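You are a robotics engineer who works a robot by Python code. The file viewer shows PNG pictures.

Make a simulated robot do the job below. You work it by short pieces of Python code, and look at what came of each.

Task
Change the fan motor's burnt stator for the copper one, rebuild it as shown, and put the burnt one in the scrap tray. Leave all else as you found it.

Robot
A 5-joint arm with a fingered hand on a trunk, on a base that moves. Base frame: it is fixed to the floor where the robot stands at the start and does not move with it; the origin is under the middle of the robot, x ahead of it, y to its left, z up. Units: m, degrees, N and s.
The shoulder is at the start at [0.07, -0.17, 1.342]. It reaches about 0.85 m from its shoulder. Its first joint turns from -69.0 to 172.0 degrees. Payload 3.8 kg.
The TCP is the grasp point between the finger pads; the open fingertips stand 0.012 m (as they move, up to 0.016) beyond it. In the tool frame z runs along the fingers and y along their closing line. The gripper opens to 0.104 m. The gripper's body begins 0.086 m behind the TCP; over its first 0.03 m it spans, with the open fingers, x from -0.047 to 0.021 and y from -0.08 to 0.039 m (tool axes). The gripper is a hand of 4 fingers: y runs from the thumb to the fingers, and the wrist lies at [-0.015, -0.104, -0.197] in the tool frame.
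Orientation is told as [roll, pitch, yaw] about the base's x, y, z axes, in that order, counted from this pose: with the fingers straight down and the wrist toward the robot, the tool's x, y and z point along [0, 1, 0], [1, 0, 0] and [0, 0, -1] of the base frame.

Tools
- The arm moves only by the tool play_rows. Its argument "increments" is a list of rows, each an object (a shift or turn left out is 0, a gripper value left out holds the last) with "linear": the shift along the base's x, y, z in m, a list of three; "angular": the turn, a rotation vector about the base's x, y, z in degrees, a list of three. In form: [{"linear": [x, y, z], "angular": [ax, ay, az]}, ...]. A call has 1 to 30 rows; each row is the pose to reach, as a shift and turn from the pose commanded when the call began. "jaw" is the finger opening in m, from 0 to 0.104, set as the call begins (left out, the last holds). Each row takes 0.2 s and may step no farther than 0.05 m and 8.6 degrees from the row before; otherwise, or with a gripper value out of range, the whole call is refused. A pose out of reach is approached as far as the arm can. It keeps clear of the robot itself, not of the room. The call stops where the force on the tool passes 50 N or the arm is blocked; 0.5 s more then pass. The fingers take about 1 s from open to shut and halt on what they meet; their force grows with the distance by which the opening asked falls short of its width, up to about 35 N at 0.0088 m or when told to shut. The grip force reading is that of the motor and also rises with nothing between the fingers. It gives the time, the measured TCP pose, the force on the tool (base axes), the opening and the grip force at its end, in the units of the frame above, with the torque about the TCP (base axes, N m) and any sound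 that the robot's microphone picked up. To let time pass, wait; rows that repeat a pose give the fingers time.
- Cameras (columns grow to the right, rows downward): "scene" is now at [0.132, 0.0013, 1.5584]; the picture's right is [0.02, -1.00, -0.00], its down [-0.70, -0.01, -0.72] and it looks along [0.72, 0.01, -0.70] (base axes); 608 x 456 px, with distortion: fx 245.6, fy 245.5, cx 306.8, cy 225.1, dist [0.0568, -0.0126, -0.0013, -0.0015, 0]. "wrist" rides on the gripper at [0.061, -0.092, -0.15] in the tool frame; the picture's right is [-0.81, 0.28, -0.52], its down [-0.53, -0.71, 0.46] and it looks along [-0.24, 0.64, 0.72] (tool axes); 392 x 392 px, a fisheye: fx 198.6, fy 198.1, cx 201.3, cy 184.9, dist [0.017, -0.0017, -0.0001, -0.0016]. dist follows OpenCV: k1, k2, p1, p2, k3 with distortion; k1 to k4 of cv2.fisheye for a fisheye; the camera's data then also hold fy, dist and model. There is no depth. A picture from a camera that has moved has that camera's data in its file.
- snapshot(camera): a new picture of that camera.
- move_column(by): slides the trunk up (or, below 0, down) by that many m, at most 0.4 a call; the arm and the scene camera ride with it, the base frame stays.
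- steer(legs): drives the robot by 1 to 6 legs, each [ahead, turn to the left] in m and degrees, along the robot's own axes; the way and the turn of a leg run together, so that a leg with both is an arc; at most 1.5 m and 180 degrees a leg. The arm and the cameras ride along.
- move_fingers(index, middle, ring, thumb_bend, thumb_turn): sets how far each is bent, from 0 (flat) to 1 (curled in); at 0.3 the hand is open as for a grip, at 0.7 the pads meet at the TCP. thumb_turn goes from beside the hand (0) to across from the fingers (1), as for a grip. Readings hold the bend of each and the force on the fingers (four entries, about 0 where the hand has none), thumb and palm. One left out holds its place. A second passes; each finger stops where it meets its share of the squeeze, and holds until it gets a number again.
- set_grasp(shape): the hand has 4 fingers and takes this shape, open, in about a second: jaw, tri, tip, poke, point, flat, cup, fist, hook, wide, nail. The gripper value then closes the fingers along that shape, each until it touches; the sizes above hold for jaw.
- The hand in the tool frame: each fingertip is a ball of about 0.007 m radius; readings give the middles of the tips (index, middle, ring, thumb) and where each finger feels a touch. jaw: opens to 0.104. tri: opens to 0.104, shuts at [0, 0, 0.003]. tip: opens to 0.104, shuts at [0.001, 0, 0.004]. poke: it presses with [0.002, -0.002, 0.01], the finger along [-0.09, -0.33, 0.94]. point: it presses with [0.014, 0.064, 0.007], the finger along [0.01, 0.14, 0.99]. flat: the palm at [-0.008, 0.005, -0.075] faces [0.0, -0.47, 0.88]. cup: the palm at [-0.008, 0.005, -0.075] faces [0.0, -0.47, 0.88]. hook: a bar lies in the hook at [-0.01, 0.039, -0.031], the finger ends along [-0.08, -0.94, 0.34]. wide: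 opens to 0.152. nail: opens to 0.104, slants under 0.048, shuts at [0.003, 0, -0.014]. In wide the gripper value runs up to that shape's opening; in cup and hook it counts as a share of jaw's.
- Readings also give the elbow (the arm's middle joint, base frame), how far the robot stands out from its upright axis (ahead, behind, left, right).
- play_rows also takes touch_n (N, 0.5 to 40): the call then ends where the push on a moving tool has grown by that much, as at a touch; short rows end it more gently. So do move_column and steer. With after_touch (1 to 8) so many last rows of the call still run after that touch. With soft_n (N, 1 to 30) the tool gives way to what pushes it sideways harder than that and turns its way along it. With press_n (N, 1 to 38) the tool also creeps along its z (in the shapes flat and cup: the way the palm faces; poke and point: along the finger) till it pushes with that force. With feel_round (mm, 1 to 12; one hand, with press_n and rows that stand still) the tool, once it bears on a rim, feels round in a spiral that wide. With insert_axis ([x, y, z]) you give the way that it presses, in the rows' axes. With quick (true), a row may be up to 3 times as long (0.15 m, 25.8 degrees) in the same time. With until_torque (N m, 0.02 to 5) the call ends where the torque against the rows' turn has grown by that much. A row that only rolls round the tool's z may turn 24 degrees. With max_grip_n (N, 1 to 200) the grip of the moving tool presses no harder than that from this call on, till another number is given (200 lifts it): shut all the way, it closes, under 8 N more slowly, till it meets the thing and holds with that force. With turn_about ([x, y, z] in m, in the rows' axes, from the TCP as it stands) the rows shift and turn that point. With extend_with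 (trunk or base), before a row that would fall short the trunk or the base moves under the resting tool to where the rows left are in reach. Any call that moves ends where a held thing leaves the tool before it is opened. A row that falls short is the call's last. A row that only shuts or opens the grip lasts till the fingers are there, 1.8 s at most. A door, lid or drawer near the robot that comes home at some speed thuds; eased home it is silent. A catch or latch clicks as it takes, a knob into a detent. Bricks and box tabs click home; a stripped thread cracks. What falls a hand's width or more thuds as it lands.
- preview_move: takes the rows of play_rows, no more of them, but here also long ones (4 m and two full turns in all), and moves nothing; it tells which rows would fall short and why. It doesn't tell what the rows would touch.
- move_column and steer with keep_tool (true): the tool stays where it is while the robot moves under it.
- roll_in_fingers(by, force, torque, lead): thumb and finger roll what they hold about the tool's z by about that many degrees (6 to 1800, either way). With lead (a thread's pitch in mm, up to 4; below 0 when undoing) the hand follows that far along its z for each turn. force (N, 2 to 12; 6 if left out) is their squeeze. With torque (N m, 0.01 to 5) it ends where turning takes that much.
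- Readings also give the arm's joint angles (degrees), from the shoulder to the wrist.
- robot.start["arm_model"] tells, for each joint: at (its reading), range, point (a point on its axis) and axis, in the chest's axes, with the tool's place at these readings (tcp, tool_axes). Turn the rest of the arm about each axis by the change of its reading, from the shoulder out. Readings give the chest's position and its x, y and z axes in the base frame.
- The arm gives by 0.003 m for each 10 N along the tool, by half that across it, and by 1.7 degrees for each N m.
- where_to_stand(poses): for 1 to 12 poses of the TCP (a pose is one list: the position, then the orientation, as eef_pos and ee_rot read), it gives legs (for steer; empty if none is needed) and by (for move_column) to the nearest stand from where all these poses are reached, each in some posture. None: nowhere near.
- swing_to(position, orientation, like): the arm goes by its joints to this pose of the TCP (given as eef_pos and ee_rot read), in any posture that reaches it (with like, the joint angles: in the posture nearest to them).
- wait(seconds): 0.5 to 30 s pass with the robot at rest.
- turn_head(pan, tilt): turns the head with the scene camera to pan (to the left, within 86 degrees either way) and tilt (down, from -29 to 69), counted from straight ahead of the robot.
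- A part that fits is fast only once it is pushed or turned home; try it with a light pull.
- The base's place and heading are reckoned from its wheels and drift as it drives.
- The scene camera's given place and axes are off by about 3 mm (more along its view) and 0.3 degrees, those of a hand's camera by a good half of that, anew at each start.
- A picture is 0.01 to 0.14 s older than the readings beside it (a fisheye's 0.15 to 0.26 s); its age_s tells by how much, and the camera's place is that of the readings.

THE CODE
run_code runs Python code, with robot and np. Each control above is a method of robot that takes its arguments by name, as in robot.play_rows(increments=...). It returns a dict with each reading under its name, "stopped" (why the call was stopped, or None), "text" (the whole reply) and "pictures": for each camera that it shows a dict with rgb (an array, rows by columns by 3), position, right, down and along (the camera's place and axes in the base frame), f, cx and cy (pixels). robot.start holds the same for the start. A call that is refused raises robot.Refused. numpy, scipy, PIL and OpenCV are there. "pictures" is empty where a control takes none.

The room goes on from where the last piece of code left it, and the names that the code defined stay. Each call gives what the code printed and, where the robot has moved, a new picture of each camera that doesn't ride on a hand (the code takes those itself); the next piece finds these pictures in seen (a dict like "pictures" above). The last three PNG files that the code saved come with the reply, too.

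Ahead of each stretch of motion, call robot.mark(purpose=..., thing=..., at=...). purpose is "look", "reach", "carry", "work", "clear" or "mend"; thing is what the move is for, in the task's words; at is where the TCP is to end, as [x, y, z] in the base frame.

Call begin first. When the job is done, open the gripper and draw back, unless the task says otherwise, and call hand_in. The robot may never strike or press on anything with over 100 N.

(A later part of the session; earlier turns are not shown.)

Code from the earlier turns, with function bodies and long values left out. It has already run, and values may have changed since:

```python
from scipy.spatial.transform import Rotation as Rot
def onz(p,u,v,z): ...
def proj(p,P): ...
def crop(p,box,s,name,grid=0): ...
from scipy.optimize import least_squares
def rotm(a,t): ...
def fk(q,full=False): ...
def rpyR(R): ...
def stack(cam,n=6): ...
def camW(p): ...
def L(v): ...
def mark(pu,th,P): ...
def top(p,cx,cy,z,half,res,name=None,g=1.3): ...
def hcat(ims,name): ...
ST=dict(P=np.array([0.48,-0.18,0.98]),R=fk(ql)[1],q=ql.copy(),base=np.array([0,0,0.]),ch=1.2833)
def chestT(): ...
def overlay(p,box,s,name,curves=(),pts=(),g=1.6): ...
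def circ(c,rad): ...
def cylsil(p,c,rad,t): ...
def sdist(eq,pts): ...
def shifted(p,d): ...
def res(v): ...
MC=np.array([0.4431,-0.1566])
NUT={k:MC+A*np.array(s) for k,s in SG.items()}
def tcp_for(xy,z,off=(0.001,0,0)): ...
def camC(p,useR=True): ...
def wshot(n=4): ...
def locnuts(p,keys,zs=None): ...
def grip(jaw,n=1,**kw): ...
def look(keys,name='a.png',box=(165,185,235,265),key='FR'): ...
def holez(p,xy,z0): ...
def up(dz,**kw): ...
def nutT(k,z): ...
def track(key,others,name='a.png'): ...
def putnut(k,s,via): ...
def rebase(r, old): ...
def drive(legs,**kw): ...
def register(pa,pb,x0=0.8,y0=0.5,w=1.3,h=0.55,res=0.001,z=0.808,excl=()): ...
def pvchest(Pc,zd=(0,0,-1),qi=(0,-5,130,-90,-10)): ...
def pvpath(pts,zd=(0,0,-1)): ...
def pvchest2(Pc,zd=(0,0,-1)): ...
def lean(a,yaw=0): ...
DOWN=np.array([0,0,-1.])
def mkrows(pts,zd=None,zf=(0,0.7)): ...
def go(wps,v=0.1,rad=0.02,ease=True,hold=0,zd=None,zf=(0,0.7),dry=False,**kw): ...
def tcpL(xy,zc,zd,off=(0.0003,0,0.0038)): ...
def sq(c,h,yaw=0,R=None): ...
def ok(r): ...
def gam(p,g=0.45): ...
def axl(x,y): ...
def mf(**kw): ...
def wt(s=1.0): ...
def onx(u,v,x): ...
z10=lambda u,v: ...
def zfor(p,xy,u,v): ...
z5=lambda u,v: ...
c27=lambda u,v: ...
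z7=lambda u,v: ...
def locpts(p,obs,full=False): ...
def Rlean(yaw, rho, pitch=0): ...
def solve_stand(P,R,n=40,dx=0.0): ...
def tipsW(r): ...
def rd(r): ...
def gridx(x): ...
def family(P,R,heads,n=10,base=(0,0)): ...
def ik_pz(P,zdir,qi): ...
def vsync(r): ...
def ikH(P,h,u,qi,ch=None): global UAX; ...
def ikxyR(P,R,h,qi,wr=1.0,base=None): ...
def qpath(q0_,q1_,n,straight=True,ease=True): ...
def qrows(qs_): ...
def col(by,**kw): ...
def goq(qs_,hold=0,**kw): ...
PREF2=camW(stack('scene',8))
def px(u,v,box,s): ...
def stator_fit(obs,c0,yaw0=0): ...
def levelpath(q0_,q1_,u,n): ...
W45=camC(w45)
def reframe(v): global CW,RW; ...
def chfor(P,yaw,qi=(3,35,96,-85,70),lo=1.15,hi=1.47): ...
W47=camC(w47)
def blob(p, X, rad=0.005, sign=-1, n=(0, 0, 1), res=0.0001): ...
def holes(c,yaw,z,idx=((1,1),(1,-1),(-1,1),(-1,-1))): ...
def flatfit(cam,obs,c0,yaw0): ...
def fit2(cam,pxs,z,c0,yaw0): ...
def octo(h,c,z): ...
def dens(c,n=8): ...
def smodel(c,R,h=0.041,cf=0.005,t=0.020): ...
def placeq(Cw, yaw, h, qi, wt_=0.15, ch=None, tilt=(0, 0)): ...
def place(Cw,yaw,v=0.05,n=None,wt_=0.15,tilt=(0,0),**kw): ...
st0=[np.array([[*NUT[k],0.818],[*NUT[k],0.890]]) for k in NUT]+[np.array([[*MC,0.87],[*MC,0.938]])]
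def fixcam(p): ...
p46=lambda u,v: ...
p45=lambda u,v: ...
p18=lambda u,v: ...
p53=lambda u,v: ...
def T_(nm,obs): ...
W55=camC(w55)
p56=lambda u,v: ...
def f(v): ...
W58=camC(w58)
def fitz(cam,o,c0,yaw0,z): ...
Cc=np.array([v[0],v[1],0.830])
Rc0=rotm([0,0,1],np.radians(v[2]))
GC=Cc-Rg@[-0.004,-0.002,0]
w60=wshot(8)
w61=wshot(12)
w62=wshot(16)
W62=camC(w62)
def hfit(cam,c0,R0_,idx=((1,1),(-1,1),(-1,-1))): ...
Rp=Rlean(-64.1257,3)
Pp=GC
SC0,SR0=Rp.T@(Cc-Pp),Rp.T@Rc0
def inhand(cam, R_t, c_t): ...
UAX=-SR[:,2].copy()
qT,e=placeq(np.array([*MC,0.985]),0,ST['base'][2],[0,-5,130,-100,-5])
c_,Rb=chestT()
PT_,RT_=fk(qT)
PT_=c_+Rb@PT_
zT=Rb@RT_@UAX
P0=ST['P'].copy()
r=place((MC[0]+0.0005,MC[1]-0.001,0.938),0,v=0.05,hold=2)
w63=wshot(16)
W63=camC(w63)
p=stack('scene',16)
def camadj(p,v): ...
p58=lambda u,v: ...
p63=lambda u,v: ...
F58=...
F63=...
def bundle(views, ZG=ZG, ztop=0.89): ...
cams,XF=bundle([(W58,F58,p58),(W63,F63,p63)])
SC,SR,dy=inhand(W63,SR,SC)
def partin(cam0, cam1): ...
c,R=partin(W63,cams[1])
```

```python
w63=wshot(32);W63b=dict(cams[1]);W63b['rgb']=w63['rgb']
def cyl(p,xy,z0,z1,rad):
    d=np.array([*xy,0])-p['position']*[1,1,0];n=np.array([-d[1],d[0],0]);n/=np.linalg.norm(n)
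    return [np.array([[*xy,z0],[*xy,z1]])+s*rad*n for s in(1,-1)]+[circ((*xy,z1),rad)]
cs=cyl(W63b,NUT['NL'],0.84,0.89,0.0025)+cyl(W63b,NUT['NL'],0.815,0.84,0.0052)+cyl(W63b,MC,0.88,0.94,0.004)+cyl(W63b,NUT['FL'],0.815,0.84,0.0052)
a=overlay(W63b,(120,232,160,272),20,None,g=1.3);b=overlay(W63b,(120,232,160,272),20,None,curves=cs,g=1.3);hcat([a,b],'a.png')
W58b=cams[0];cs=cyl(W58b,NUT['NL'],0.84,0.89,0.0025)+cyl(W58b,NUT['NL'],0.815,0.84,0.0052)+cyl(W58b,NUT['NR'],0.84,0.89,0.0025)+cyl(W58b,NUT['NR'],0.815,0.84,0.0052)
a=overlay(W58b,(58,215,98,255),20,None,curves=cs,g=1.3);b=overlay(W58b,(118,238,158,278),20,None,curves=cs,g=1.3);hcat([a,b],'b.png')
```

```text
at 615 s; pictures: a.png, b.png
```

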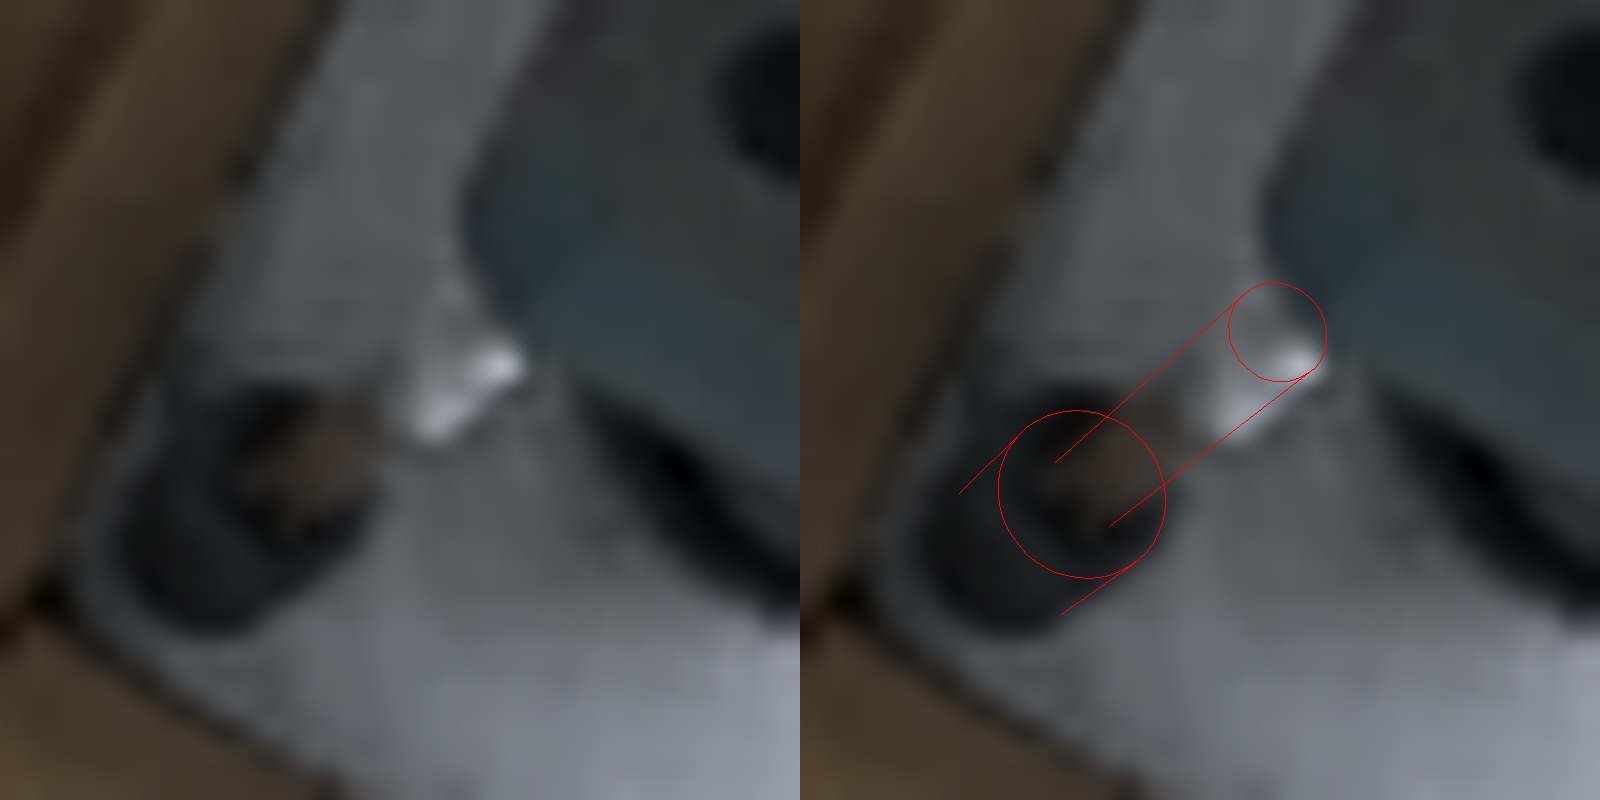

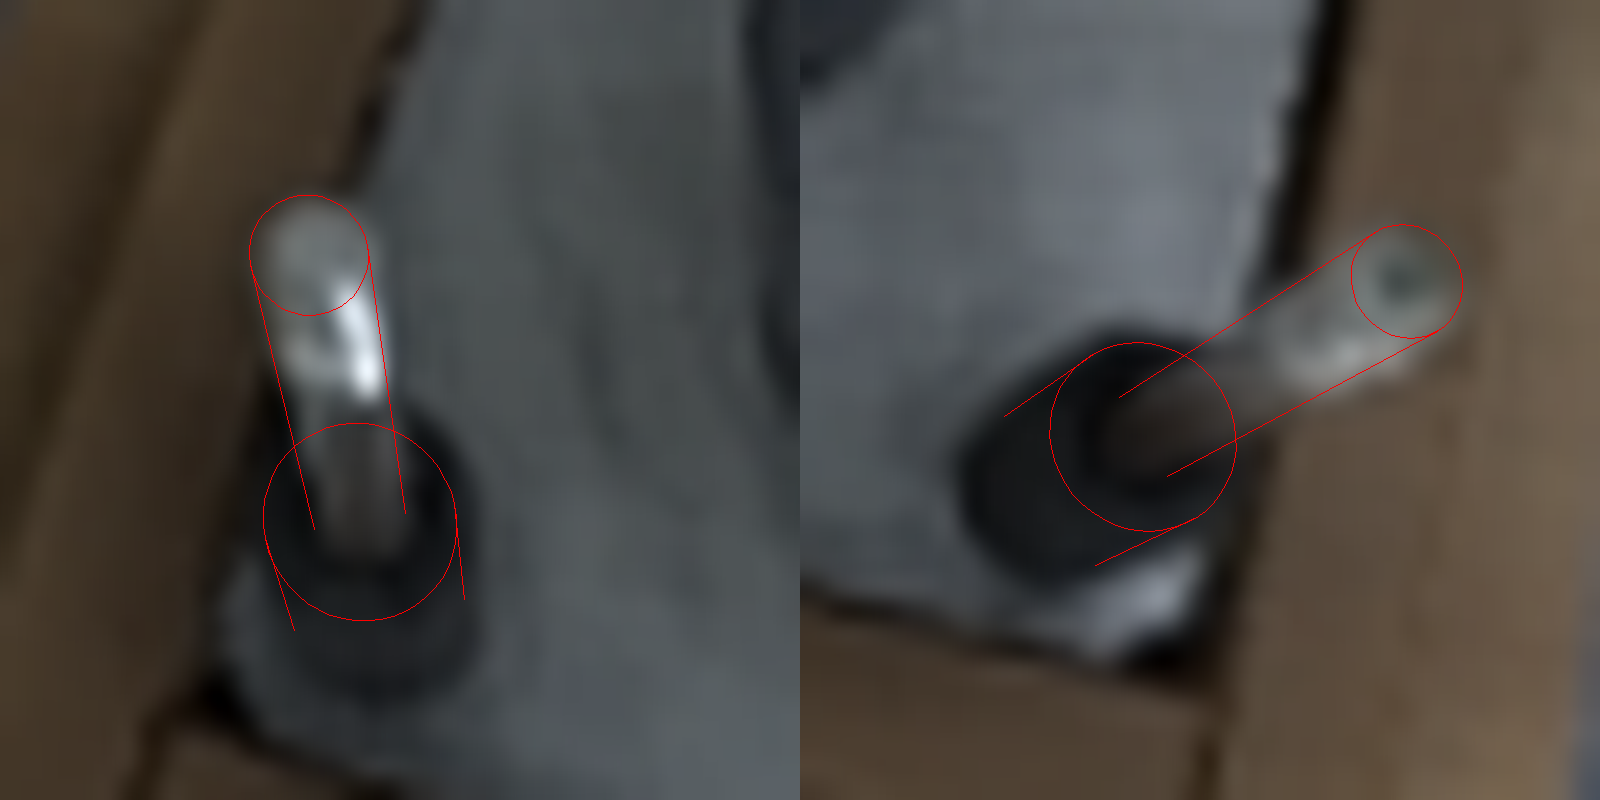

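```python
Ccmd=ST['P']+ST['R']@SC;TXY=Ccmd[:2]+[0.0001,0.0006];TY=-0.14;print(Ccmd,TXY)
r=place((*TXY,0.914),TY,v=0.04);ok(r)
r=place((*TXY,0.896),TY,v=0.012,touch_n=3,hold=1);rd(r)
w64=wshot(16);W64=camC(w64)
overlay(gam(W64),(110,160,250,320),6,'a.png',curves=smodel(ST['P']+ST['R']@SC,ST['R']@SR,h=0.0415,t=0.019)+st0,g=1)
overlay(gam(W64),(110,160,250,320),6,'b.png',g=1)
```

```text
[ 0.4435 -0.1573  0.9378] [ 0.4436 -0.1567]
t 616.0 stop None P [ 0.4433 -0.1543  0.9053] rpy [2.5 0.1 0.6] F [-0.3 -0.1 -8.3] T [ 0.    0.   -0.02] open 0.0794 gf 26.3 ff [14.8, 6.1, 3.7, 0.0, 24.6, 0.1] chestz 1.2744 q [  3.6  -6.3 127.6 -94.7  -6.4]
  | touch: [[0.0054, 0.0413, 0.004], [-0.0101, 0.04, 0.0046], [-0.027, 0.0396, 0.0001], [0.0012, -0.0409, 0.0023]]
  | joints allow a turn about the tool's z of: [0.0, 0.0]
  cmd [ 0.445  -0.153   0.9039] [2.5 0.  0.4] fk [ 0.4446 -0.1535  0.9065]
  part [ 0.4436 -0.1567  0.914 ] [-0.46  0.   -0.01]
t 617.9 stop None P [ 0.4429 -0.1549  0.888 ] rpy [2.4 0.2 0.5] F [ 0.2  0.  -6.4] T [ 0.02 -0.01  0.  ] open 0.0794 gf 26.3 ff [14.9, 6.1, 3.7, 0.0, 24.6, 0.0] chestz 1.2744 q [  1.8  -6.3 125.4 -90.7  -6.5]
  | touch: [[0.0066, 0.0424, 0.0047], [-0.0109, 0.0405, 0.0043], [-0.0275, 0.0408, 0.0003], [0.0011, -0.0408, 0.002]]
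  | joints allow a turn about the tool's z of: [0.0, 0.0]
  cmd [ 0.445  -0.1531  0.8859] [2.3 0.  0.4] fk [ 0.445  -0.1529  0.8884]
  part [ 0.4436 -0.1567  0.896 ] [-0.68  0.   -0.01]
   mean None [0.41, 0.41, 0.41, 0.4, 0.99] [[0.0066, 0.045, 0.0045], [-0.0108, 0.0454, 0.0038], [-0.0269, 0.0445, 0.0002], [0.0009, -0.0461, 0.0036]] ['touch: [[0.0066, 0.0424, 0.0047], [-0.0109, 0.0405, 0.0043], [-0.0275, 0.0408, 0.0003], [0.0011, -0.0408, 0.002]]']
at 618 s; pictures: scene, a.png, b.png
```

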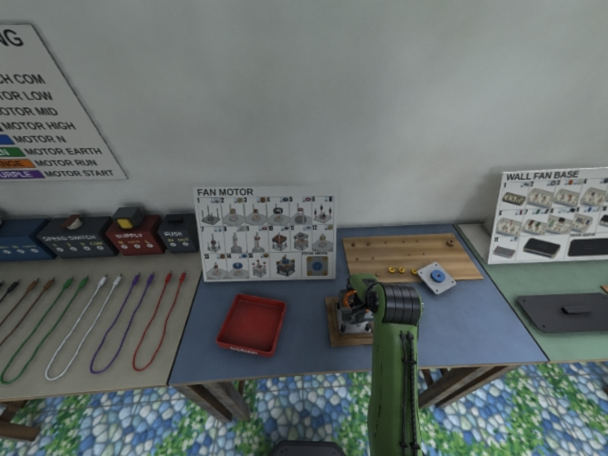

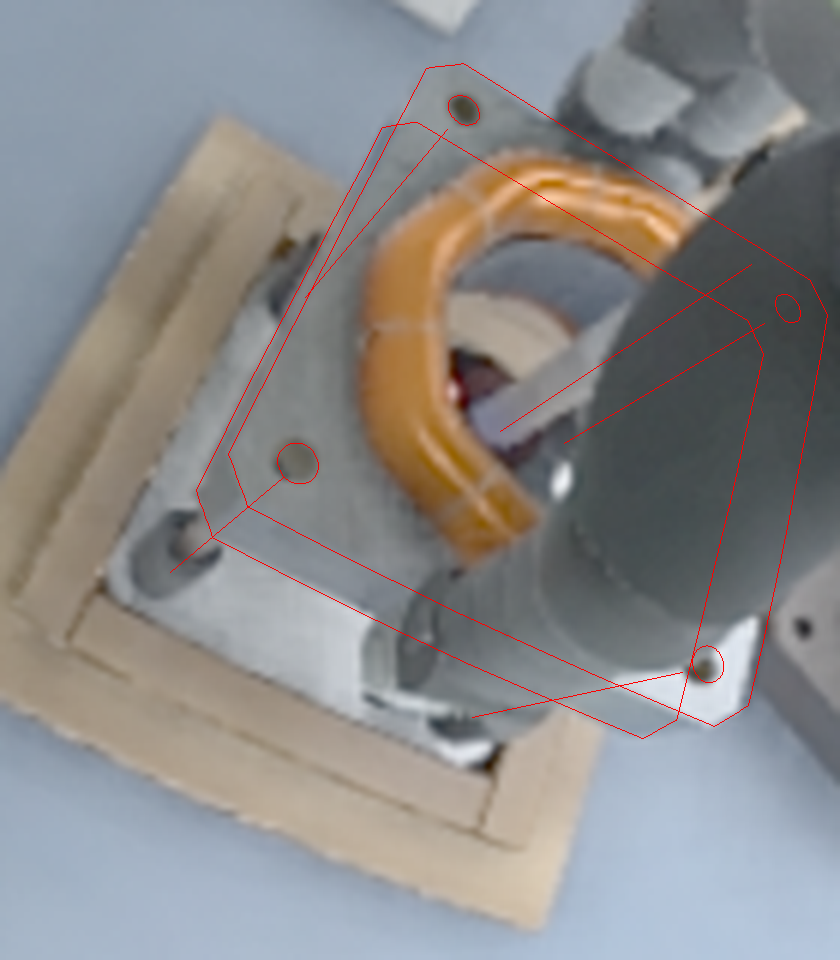

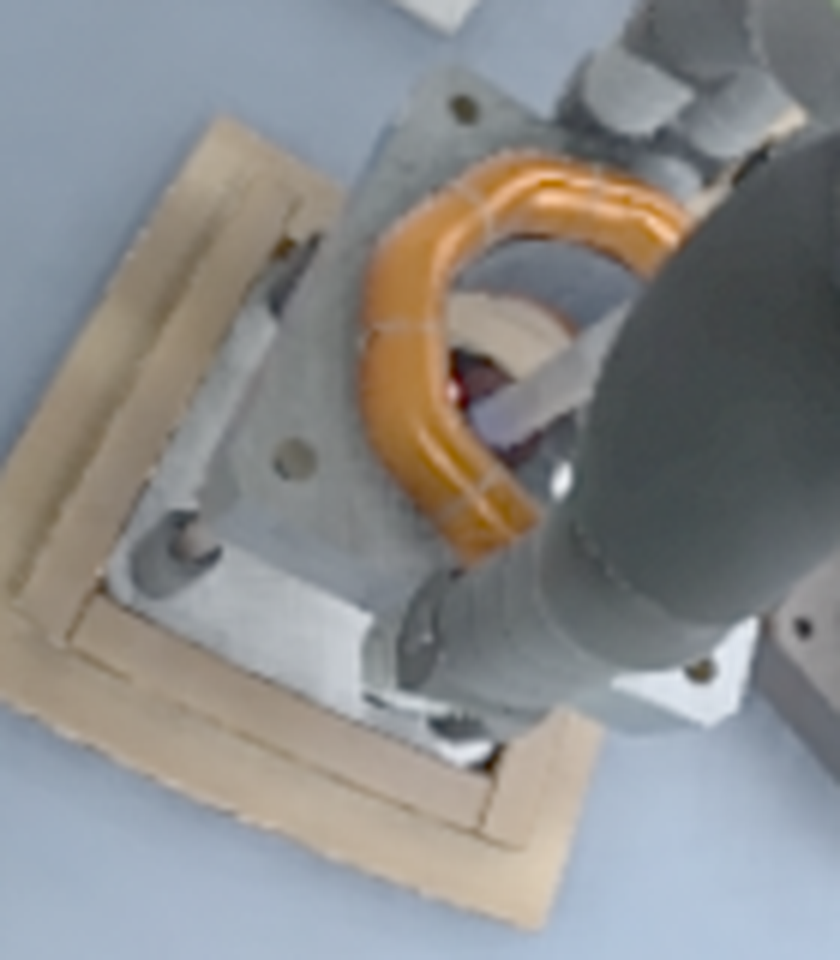

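```python
r=place((*TXY,0.856),TY,v=0.02,touch_n=4,hold=1);rd(r)
print(ST['P']+ST['R']@SC)
w65=wshot(12);W65=camC(w65)
overlay(gam(W65),(110,160,250,320),6,'a.png',curves=smodel(ST['P']+ST['R']@SC,ST['R']@SR,h=0.0415,t=0.019)+st0,g=1)
```

```text
t 620.8 stop stopped in row 12: the force on the tool changed by as much as was asked; the commanded pose now lies on the row's line, as far along as the tool got P [ 0.4437 -0.155   0.853 ] rpy [ 1.9 -0.1  0.5] F [-0.4 -0.2 -6.9] T [ 0.01 -0.02  0.  ] open 0.0794 gf 26.2 ff [14.7, 6.4, 3.9, 0.0, 25.0, 0.7] chestz 1.2743 q [ -1.3  -6.1 121.1 -83.1  -7. ]
  | touch: [[0.0059, 0.0408, 0.0043], [-0.0112, 0.0395, 0.0045], [-0.027, 0.0392, 0.0], [0.0008, -0.041, 0.0016]]
  | joints allow a turn about the tool's z of: [0.0, 0.0]
  | stopped in row 12: the force on the tool changed by as much as was asked; the commanded pose now lies on the row's line, as far along as the tool got
  sync [ 0.4445 -0.1536  0.8534] [ 1.9  -0.1   0.48]
  cmd [ 0.4445 -0.1536  0.8534] [ 1.9 -0.1  0.5] fk [ 0.4445 -0.1532  0.8541]
  part [ 0.443  -0.1571  0.8635] [-1.18  0.   -0.02]
   mean None [0.41, 0.41, 0.41, 0.4, 0.99] [[0.0066, 0.045, 0.0045], [-0.0108, 0.0454, 0.0038], [-0.0269, 0.0445, 0.0002], [-0.0007, -0.0461, 0.004]] ['touch: [[0.0059, 0.0408, 0.0043], [-0.0112, 0.0395, 0.0045], [-0.027, 0.0392, 0.0], [0.0008, -0.041, 0.0016]]']
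[ 0.443  -0.1571  0.8635]
at 621 s; pictures: scene, a.png
```

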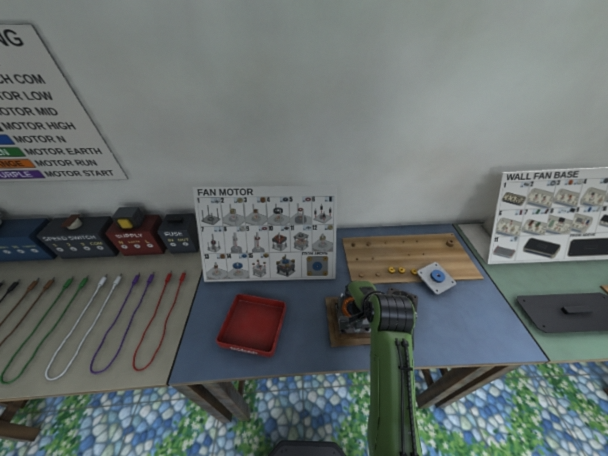

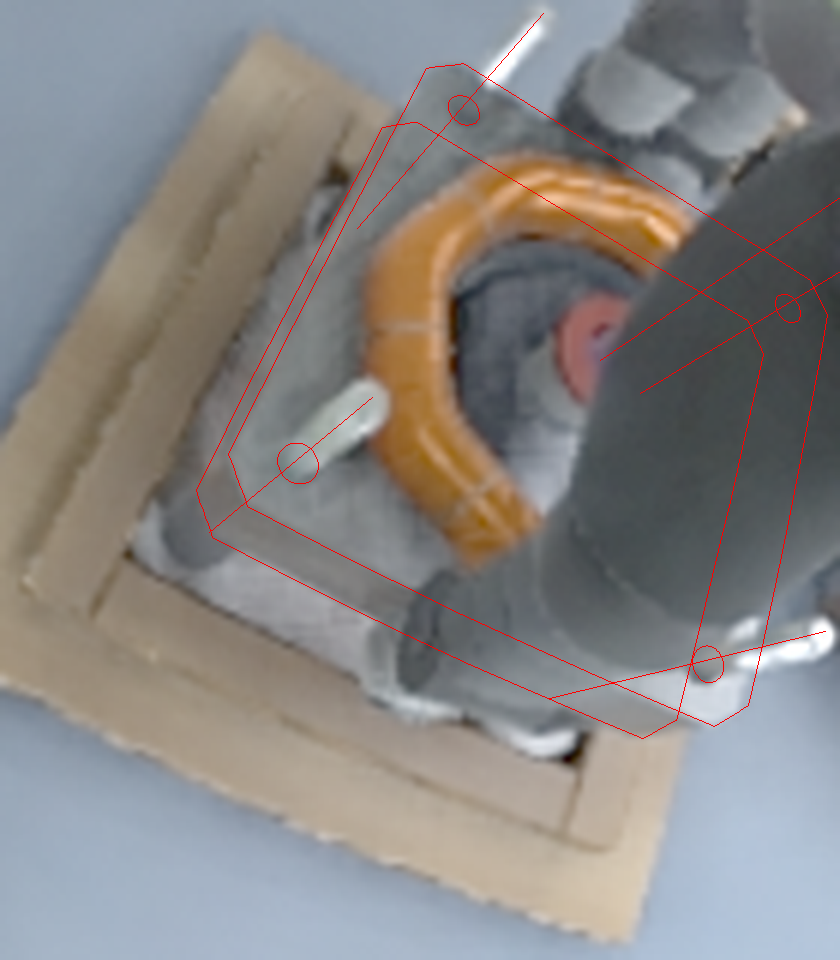

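```python
mark('clear','copper stator',(0.444,-0.154,0.965))
r=grip(0.104,n=2);rd(r);vsync(r)
w66=wshot(16);W66=camC(w66)
a=overlay(gam(W66),(110,160,250,320),5.5,None,curves=smodel(np.array([*MC,0.860]),np.eye(3),h=0.0415,t=0.019)+st0,g=1)
UAX=np.array([0,0,1.]);ST['zd']=ST['R']@UAX
r=go([ST['P']+[0,0,0.115]],v=0.10,zd=DOWN,zf=(0.3,1),hold=2);ok(r)
w67=wshot(16);W67=camC(w67)
b=overlay(gam(W67),(110,190,220,315),880/125,None,curves=smodel(np.array([*MC,0.860]),np.eye(3),h=0.0415,t=0.019)+st0,g=1);hcat([a,b[:a.shape[0]]],'a.png')
p=stack('scene',16);P25=camW(p);top(gam(P25,0.6),0.55,-0.42,0.826,0.12,0.0003,'c.png',g=1)
```

```text
t 622.9 stop None P [ 0.4444 -0.1536  0.8526] rpy [ 1.9 -0.2  0.5] F [0.  0.1 0.7] T [0.01 0.   0.01] open 0.1017 gf 0.1 ff [0.0, 0.0, 0.0, 0.0, 0.0, 1.1] chestz 1.273 q [ -1.4  -6.1 121.  -82.7  -7. ]
  | mean force: [0.22, -0.15, -0.48]
  | joints allow a turn about the tool's z of: [0.0, 0.0]
[[0.0064, 0.0577, 0.0035], [-0.0114, 0.0592, 0.0039], [-0.027, 0.0604, 0.0003], [-0.0004, -0.0591, 0.0024]]
   mean [0.22, -0.15, -0.48] [0.31, 0.3, 0.3, 0.3, 0.97] [[0.0064, 0.0577, 0.0035], [-0.0114, 0.0592, 0.0039], [-0.027, 0.0604, 0.0003], [-0.0004, -0.0591, 0.0024]] []
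  sync [ 0.4451 -0.1532  0.8519] [ 1.9  -0.2   0.48]
t 624.6 stop None P [ 0.4434 -0.1542  0.9678] rpy [0.3 0.  5.5] F [-0.7  0.2  0.4] T [ 0.01 -0.    0.01] open 0.1017 gf 0.1 ff [0.0, 0.0, 0.0, 0.1, 0.0, 0.0] chestz 1.273 q [  12.    -7.   133.2 -108.9  -11.1]
  | mean force: [0.17, -0.05, 0.25]
  | joints allow a turn about the tool's z of: [0.0, 0.0]
  cmd [ 0.4451 -0.1532  0.9669] [-0.  -0.   5.6] fk [ 0.4447 -0.1532  0.9669]
at 625 s; pictures: scene, a.png, c.png
```

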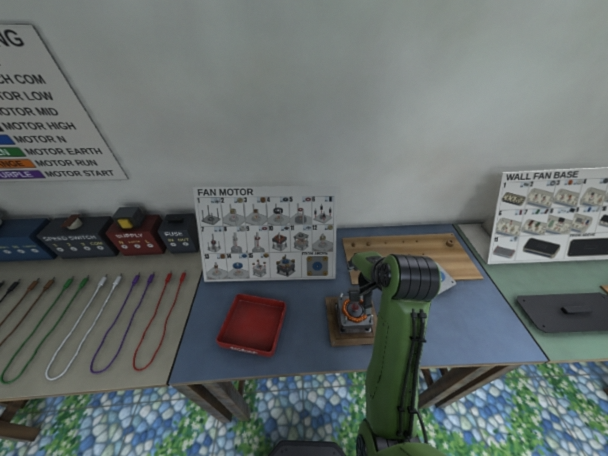

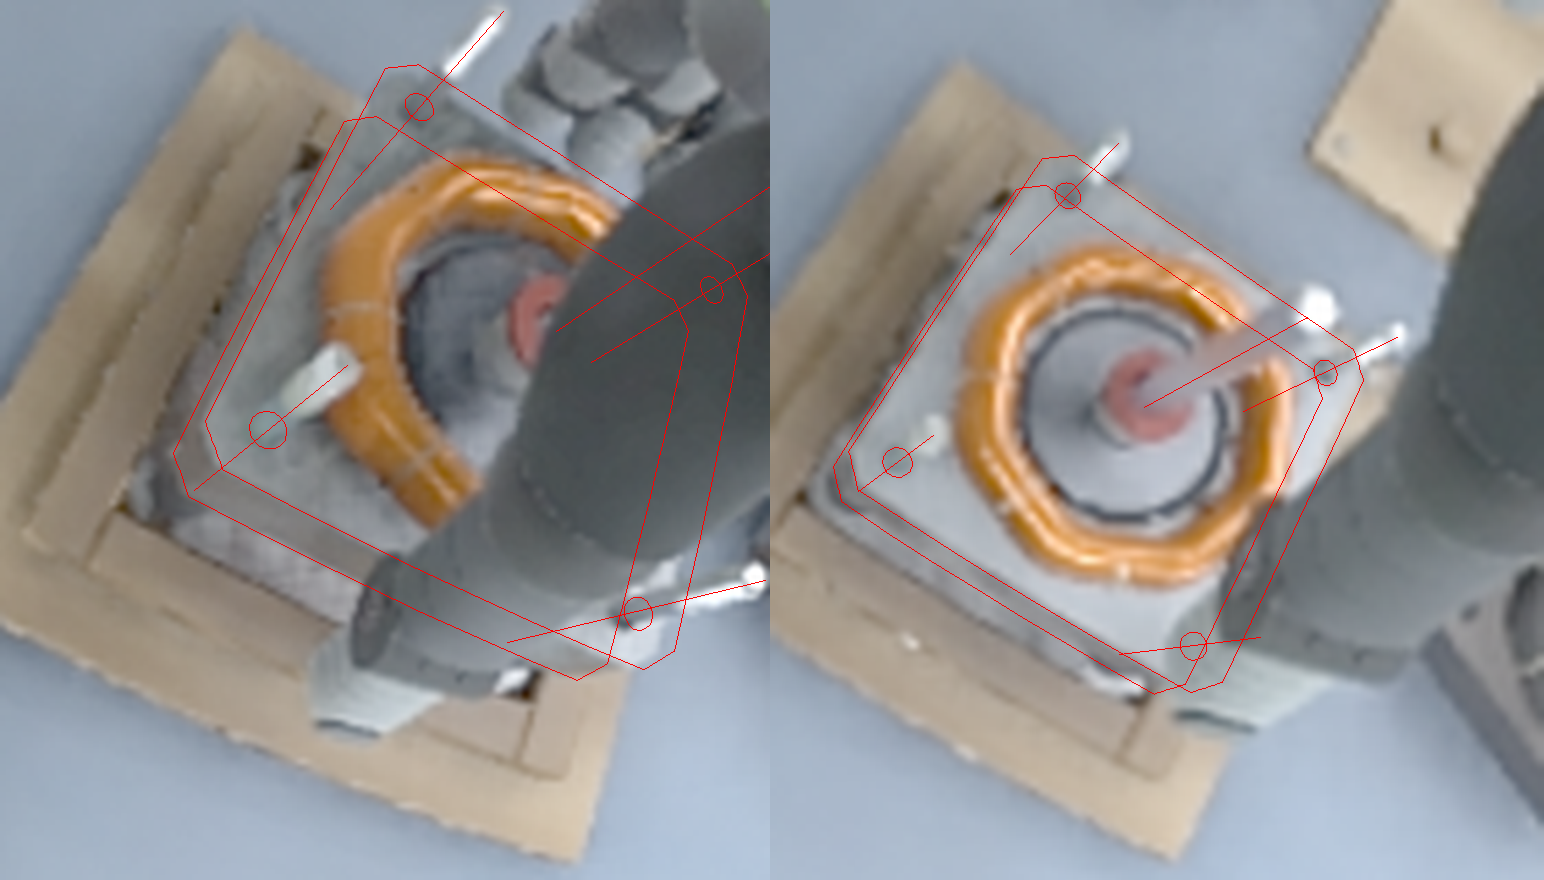

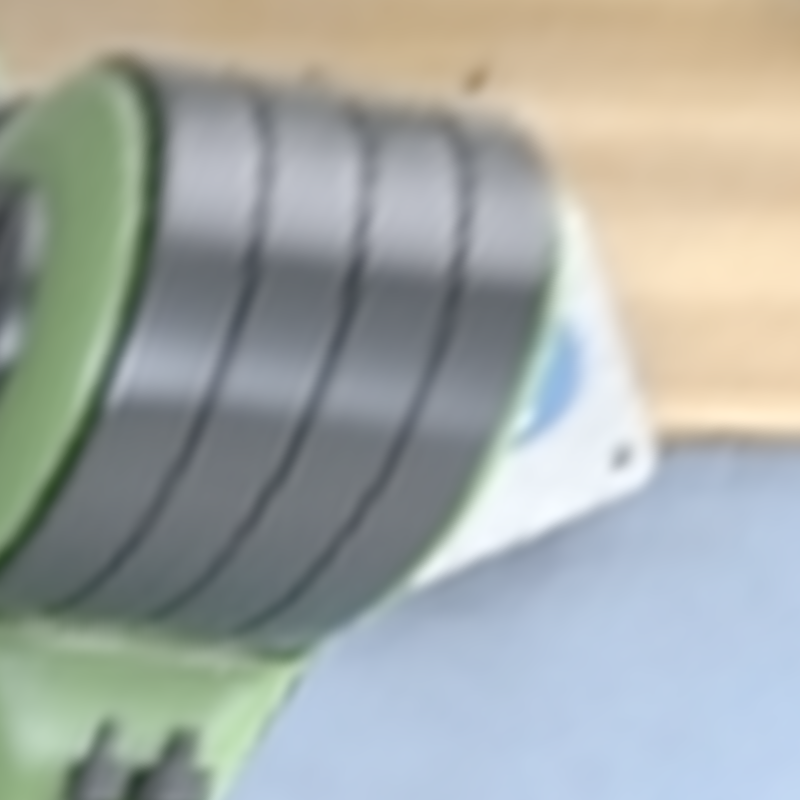

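```python
q47=lambda u,v:px(u,v,(60,90),3.5);q55=lambda u,v:px(u,v,(60,90),3.3)
# shield frame: x along azimuth -66 (toward the fingers), y toward the board
def shobs(cam,D,m,z=0.828): return [(cam,(0.033*a,0.033*b,0),blob(cam,onz(cam,*m(*uv),z),0.0045)[0],1) for (a,b),uv in D.items()]
o47=shobs(W47,{(1,1):(135,227),(1,-1):(292,312),(-1,1):(51,382),(-1,-1):(236,470)},q47)
o55=shobs(W55,{(1,1):(179,57),(1,-1):(330,177),(-1,1):(34,166),(-1,-1):(216,315)},q55)
for o in (o47,o55,o47+o55): print(stator_fit(o,np.array([0.553,-0.437,0.828]),-66))
cS,rvS,e=stator_fit(o47,np.array([0.553,-0.437,0.828]),-66);RS=Rot.from_rotvec(np.radians(rvS)).as_matrix()@rotm([0,0,1],np.radians(-66))
for a in (1,-1):
    for b in (1,-1): print((cS+RS@[0.033*a,0.033*b,0]).round(4))
a=overlay(gam(W47),(55,135,165,245),7,None,curves=smodel(cS,RS,h=0.043,t=0.0045),g=1);b=overlay(gam(W55),(55,95,175,205),7,None,curves=smodel(cS,RS,h=0.043,t=0.0045),g=1);hcat([a,b],'a.png')
overlay(gam(W45),(185,95,285,160),12,'b.png',g=1)
```

```text
(array([ 0.5535, -0.4416,  0.8255]), array([ 2.6444, -6.6804,  0.0051]), np.float64(0.07699018363328491))
(array([ 0.5526, -0.4384,  0.8265]), array([ 2.7127, -6.768 ,  0.0206]), np.float64(0.024559013620390147))
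(array([ 0.5535, -0.4402,  0.8252]), array([ 2.338 , -7.3291,  0.0446]), np.float64(1.3964719694614303))
[ 0.5968 -0.4584  0.8298]
[ 0.537  -0.4851  0.8215]
[ 0.57   -0.3981  0.8294]
[ 0.5101 -0.4248  0.8212]
at 625 s; pictures: a.png, b.png
```

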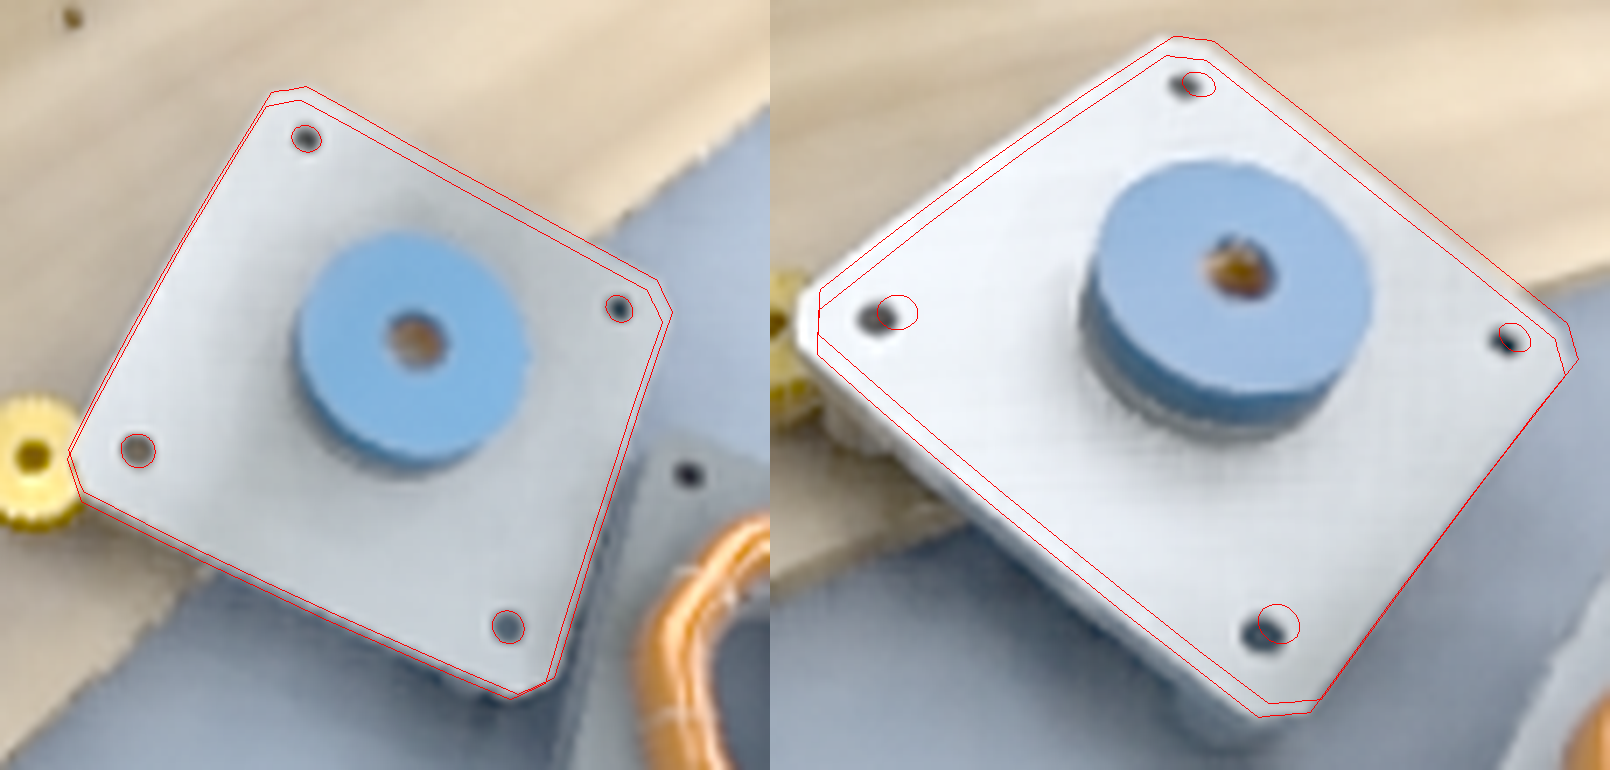

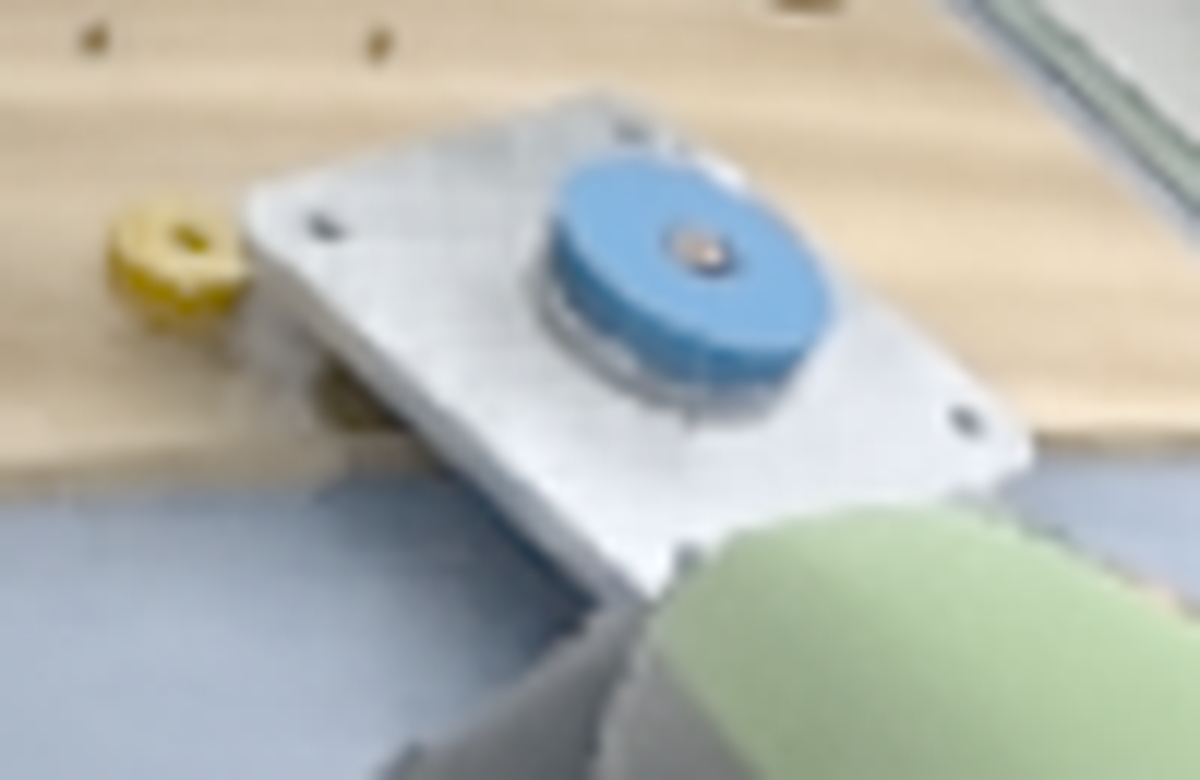

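```python
cS=np.array([0.553,-0.440,0.826])
R_t=RS@Rlean(0,0,0)      # hand square to the shield
def gpose(cS,RS,pitch,off=(-0.003,0.0,-0.004)):
    Rg=RS@Rlean(0,0,pitch);return cS-Rg@np.array(off),Rg
for pt in (2,-2):
    G_,Rg=gpose(cS,RS,pt);print(pt,G_,rpyR(Rg).round(1),[(G_+Rg@t).round(4).tolist() for t in ([0.006,0.05,0.012],[-0.011,0.05,0.012],[-0.028,0.05,0.008],[0,-0.05,0.011])])
G_,Rg=gpose(cS,RS,-2)
print(ikxyR(G_,Rg,0.5,[10,30,85,-90,70]))
```

```text
2 [ 0.5561 -0.4385  0.8224] [  7.2   1.7 -65.8] [[0.5833, -0.4807, 0.8098], [0.5679, -0.4876, 0.8077], [0.5521, -0.4947, 0.8095], [0.5367, -0.392, 0.813]]
-2 [ 0.5562 -0.4387  0.8224] [  7.2  -2.3 -66.3] [[0.5834, -0.4819, 0.8133], [0.5679, -0.4887, 0.8111], [0.552, -0.4957, 0.813], [0.5376, -0.3928, 0.8095]]
(array([ 21.8829,  32.8357,  94.578 , -92.8146,  63.0143]), np.float64(6.760992509763842e-12), np.float64(1.164595816715372))
at 625 s; pictures: none, as the robot has not moved
```

```python
mark('reach','front shield',G_)
r=drive([[0,0.5-ST['base'][2]]]);ok(r)
qS_,e,chS=ikxyR(G_,Rg,ST['base'][2],[10,30,85,-90,70]);print(qS_,chS)
Hv=G_+[0,0,ST['ch']-chS]
r=go([(0.47,-0.27,0.968),Hv],v=0.12,rad=0.08,zd=Rg[:,2],hold=2);ok(r);print(ST['q'])
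w68=wshot(12);W68=camC(w68)
o=[(W68,X,blob(W68,cS+RS@X,0.005)[0],1) for X in ([0.033,0.033,0],[0.033,-0.033,0],[-0.033,0.033,0])]
overlay(gam(W68),(100,180,230,310),7,'a.png',curves=smodel(cS,RS,h=0.043,t=0.0045),g=1)
p=stack('scene',10);P26=camW(p);register(PREF2,P26)
```

```text
t 625.7 stop None P [ 0.4574 -0.1095  0.9676] rpy [ 0.   0.1 11.2] F [ 0.3  0.4 -0.9] T [-0.01 -0.02 -0.03] open 0.1017 gf 0.1 ff [0.0, 0.0, 0.1, 0.1, 0.0, 0.0] chestz 1.2731 q [  12.    -7.   133.1 -108.9  -11.3]
base [-0.0003 -0.0005  0.6494] cmd [ 0.4563 -0.1102  0.9669] [-0.  -0.  11.3]
[ 22.4011  32.8878  94.8187 -93.5656  62.8493] 1.1598714669304204
t 629.1 stop None P [ 0.5576 -0.4385  0.9359] rpy [  7.3  -2.2 -66.4] F [ 0.1 -0.5 -0.4] T [ 0.01  0.   -0.03] open 0.1017 gf 0.2 ff [0.0, 0.0, 0.1, 0.0, 0.0, 0.0] chestz 1.2731 q [ 22.5  32.8  94.7 -93.5  63. ]
  | mean force: [0.25, -0.24, 0.02]
  | joints allow a turn about the tool's z of: [0.0, 0.0]
  cmd [ 0.5562 -0.4387  0.9355] [  7.2  -2.3 -66.3] fk [ 0.5571 -0.4383  0.9356]
[ 22.4011  32.8878  94.8187 -93.5656  62.8493]
reg n 285 shift at motor mm [0.0719 0.0428] deg -0.027664819511282922 med 0.37292391687684945
at 629 s; pictures: scene, a.png
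```

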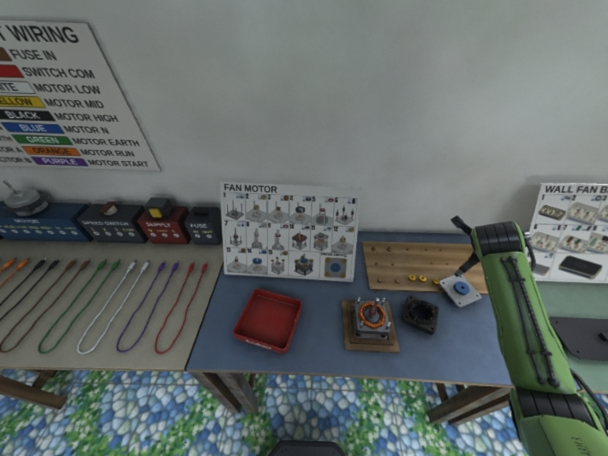

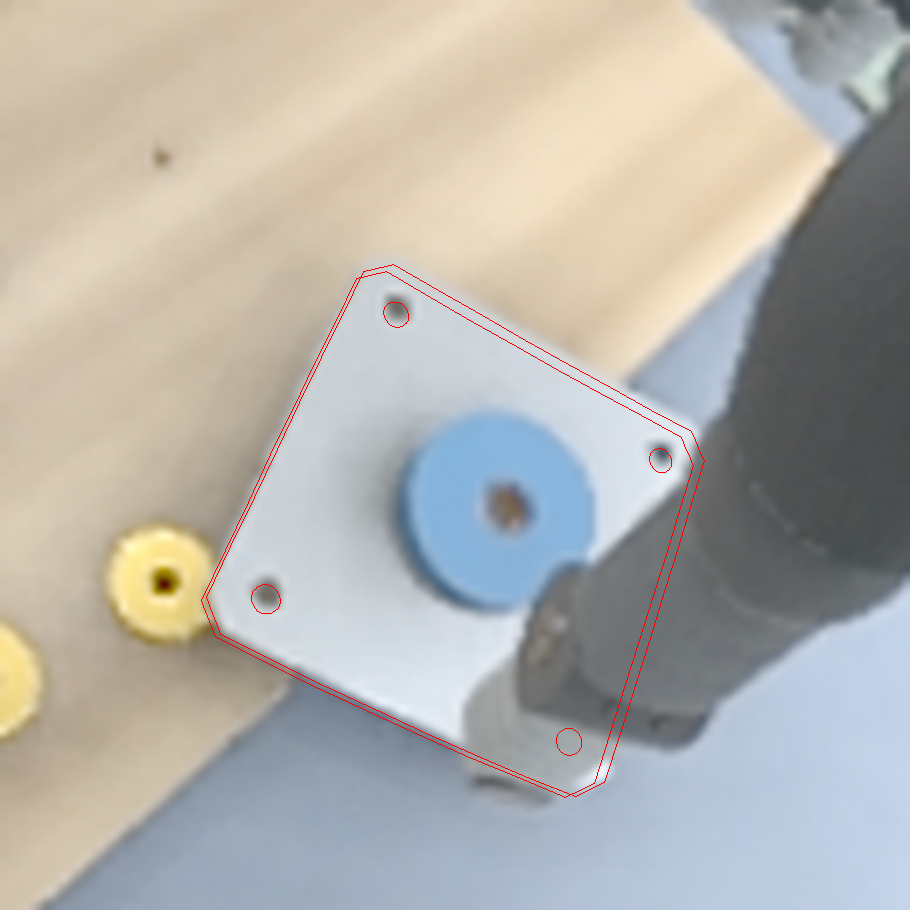

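```python
r=col(0.845-ST['P'][2]);ok(r)
r=col(0.8195-ST['P'][2],touch_n=2.5);rd(r)
w69=wshot(12);W69=camC(w69)
overlay(gam(W69),(130,155,255,300),6.5,'a.png',curves=smodel(cS,RS,h=0.043,t=0.0045),g=1)
```

```text
t 630.7 stop None P [ 0.5563 -0.4389  0.847 ] rpy [  7.3  -2.3 -66.4] F [ 1.  -0.5 -0.4] T [0.01 0.02 0.02] open 0.1017 gf 0.1 ff [0.1, 0.0, 0.0, 0.0, 0.0, 0.1] chestz 1.184 q [ 22.4  32.9  94.9 -93.6  63. ]
  cmd [ 0.5562 -0.4387  0.8464]
t 633.0 stop None P [ 0.5566 -0.4376  0.8191] rpy [  7.3  -2.3 -66.4] F [-0.5 -0.3 -0.7] T [ 0.03 -0.01  0.01] open 0.1017 gf 0.1 ff [0.0, 0.0, 0.1, 0.0, 0.0, 0.1] chestz 1.1543 q [ 22.5  32.9  95.  -93.8  63. ]
  cmd [ 0.5562 -0.4387  0.8167]
   mean None [0.31, 0.3, 0.3, 0.3, 0.97] [[0.0064, 0.0577, 0.0035], [-0.0114, 0.0592, 0.0039], [-0.027, 0.0604, 0.0003], [-0.0004, -0.0591, 0.0024]] []
at 633 s; pictures: scene, a.png
```

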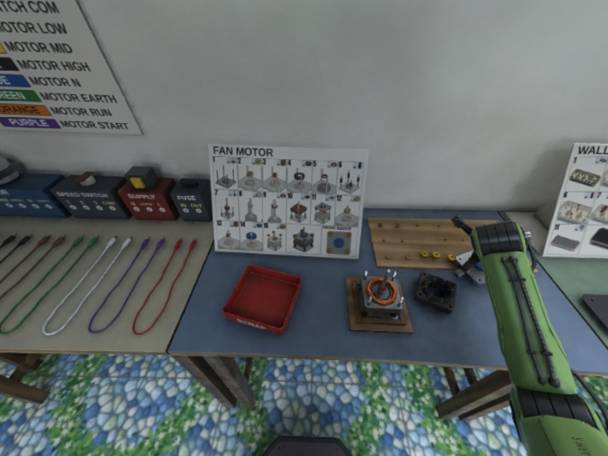

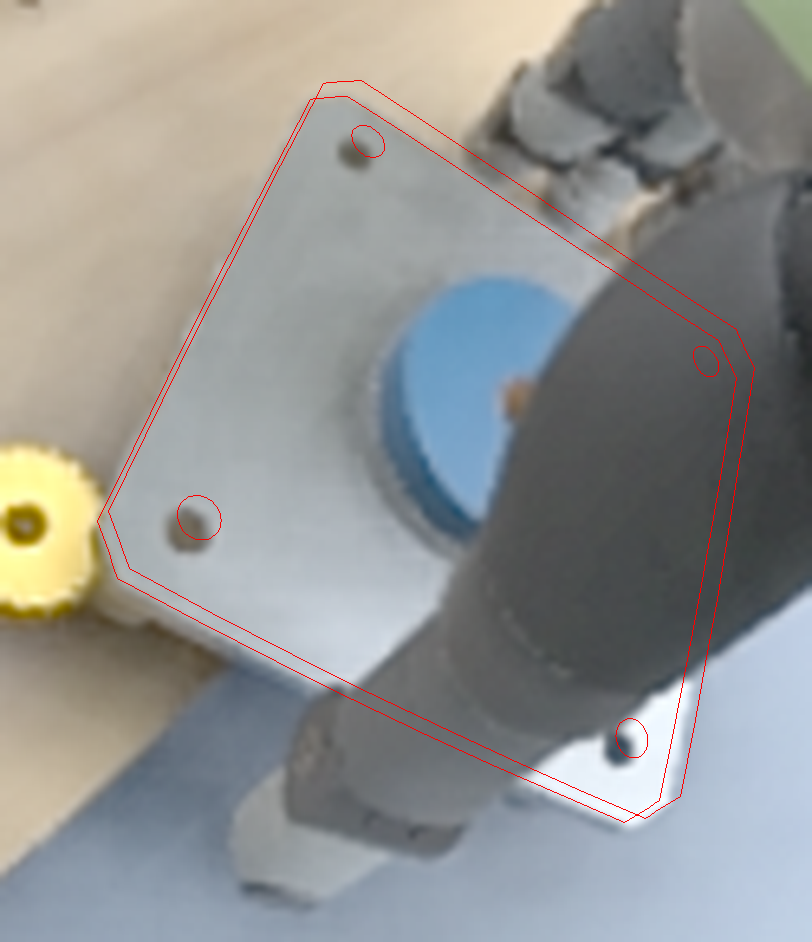

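```python
r=grip(0.076,n=3,max_grip_n=8);rd(r);vsync(r)
w70=wshot(16);W70=camC(w70)
c,R,uv=hfit(W70,cS,RS);print(c,np.degrees(Rot.from_matrix(RS.T@R).as_rotvec()),ST['R'].T@(c-ST['P']),uv)
overlay(gam(W70),(130,155,255,300),6.5,'a.png',curves=smodel(c,R,h=0.043,t=0.0045),g=1)
```

```text
t 635.0 stop None P [ 0.5567 -0.4376  0.8195] rpy [  7.4  -2.4 -66.3] F [ 0.2 -0.4  1.1] T [-0.08 -0.02  0.  ] open 0.0803 gf 8.1 ff [4.9, 3.2, 2.3, 0.0, 8.3, 0.0] chestz 1.1546 q [ 22.4  32.9  95.  -93.6  63. ]
  | mean force: [0.37, -0.55, 0.36]
  | touch: [[0.0062, 0.0433, -0.0015], [-0.0142, 0.0465, 0.0072], [-0.0281, 0.043, -0.0015], [0.0005, -0.0433, -0.0051]]
  | joints allow a turn about the tool's z of: [0.0, 0.0]
[[0.0062, 0.0473, 0.0033], [-0.0106, 0.0465, 0.0026], [-0.0277, 0.0477, 0.0002], [-0.0003, -0.0484, 0.003]]
   mean [0.37, -0.55, 0.36] [0.39, 0.4, 0.39, 0.39, 0.98] [[0.0062, 0.0473, 0.0033], [-0.0106, 0.0465, 0.0026], [-0.0277, 0.0477, 0.0002], [-0.0003, -0.0484, 0.003]] ['touch: [[0.0062, 0.0433, -0.0015], [-0.0142, 0.0465, 0.0072], [-0.0281, 0.043, -0.0015], [0.0005, -0.0433, -0.0051]]']
  sync [ 0.5569 -0.438   0.8181] [  7.4   -2.4  -66.32]
[ 0.5573 -0.4481  0.8174] [-25.0266 -16.4653  -0.304 ] [-0.0038  0.0094  0.0007] [array([184.7852, 178.3089]), array([158.5251, 235.9748]), array([225.3201, 260.5486])]
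at 635 s; pictures: scene, a.png
```

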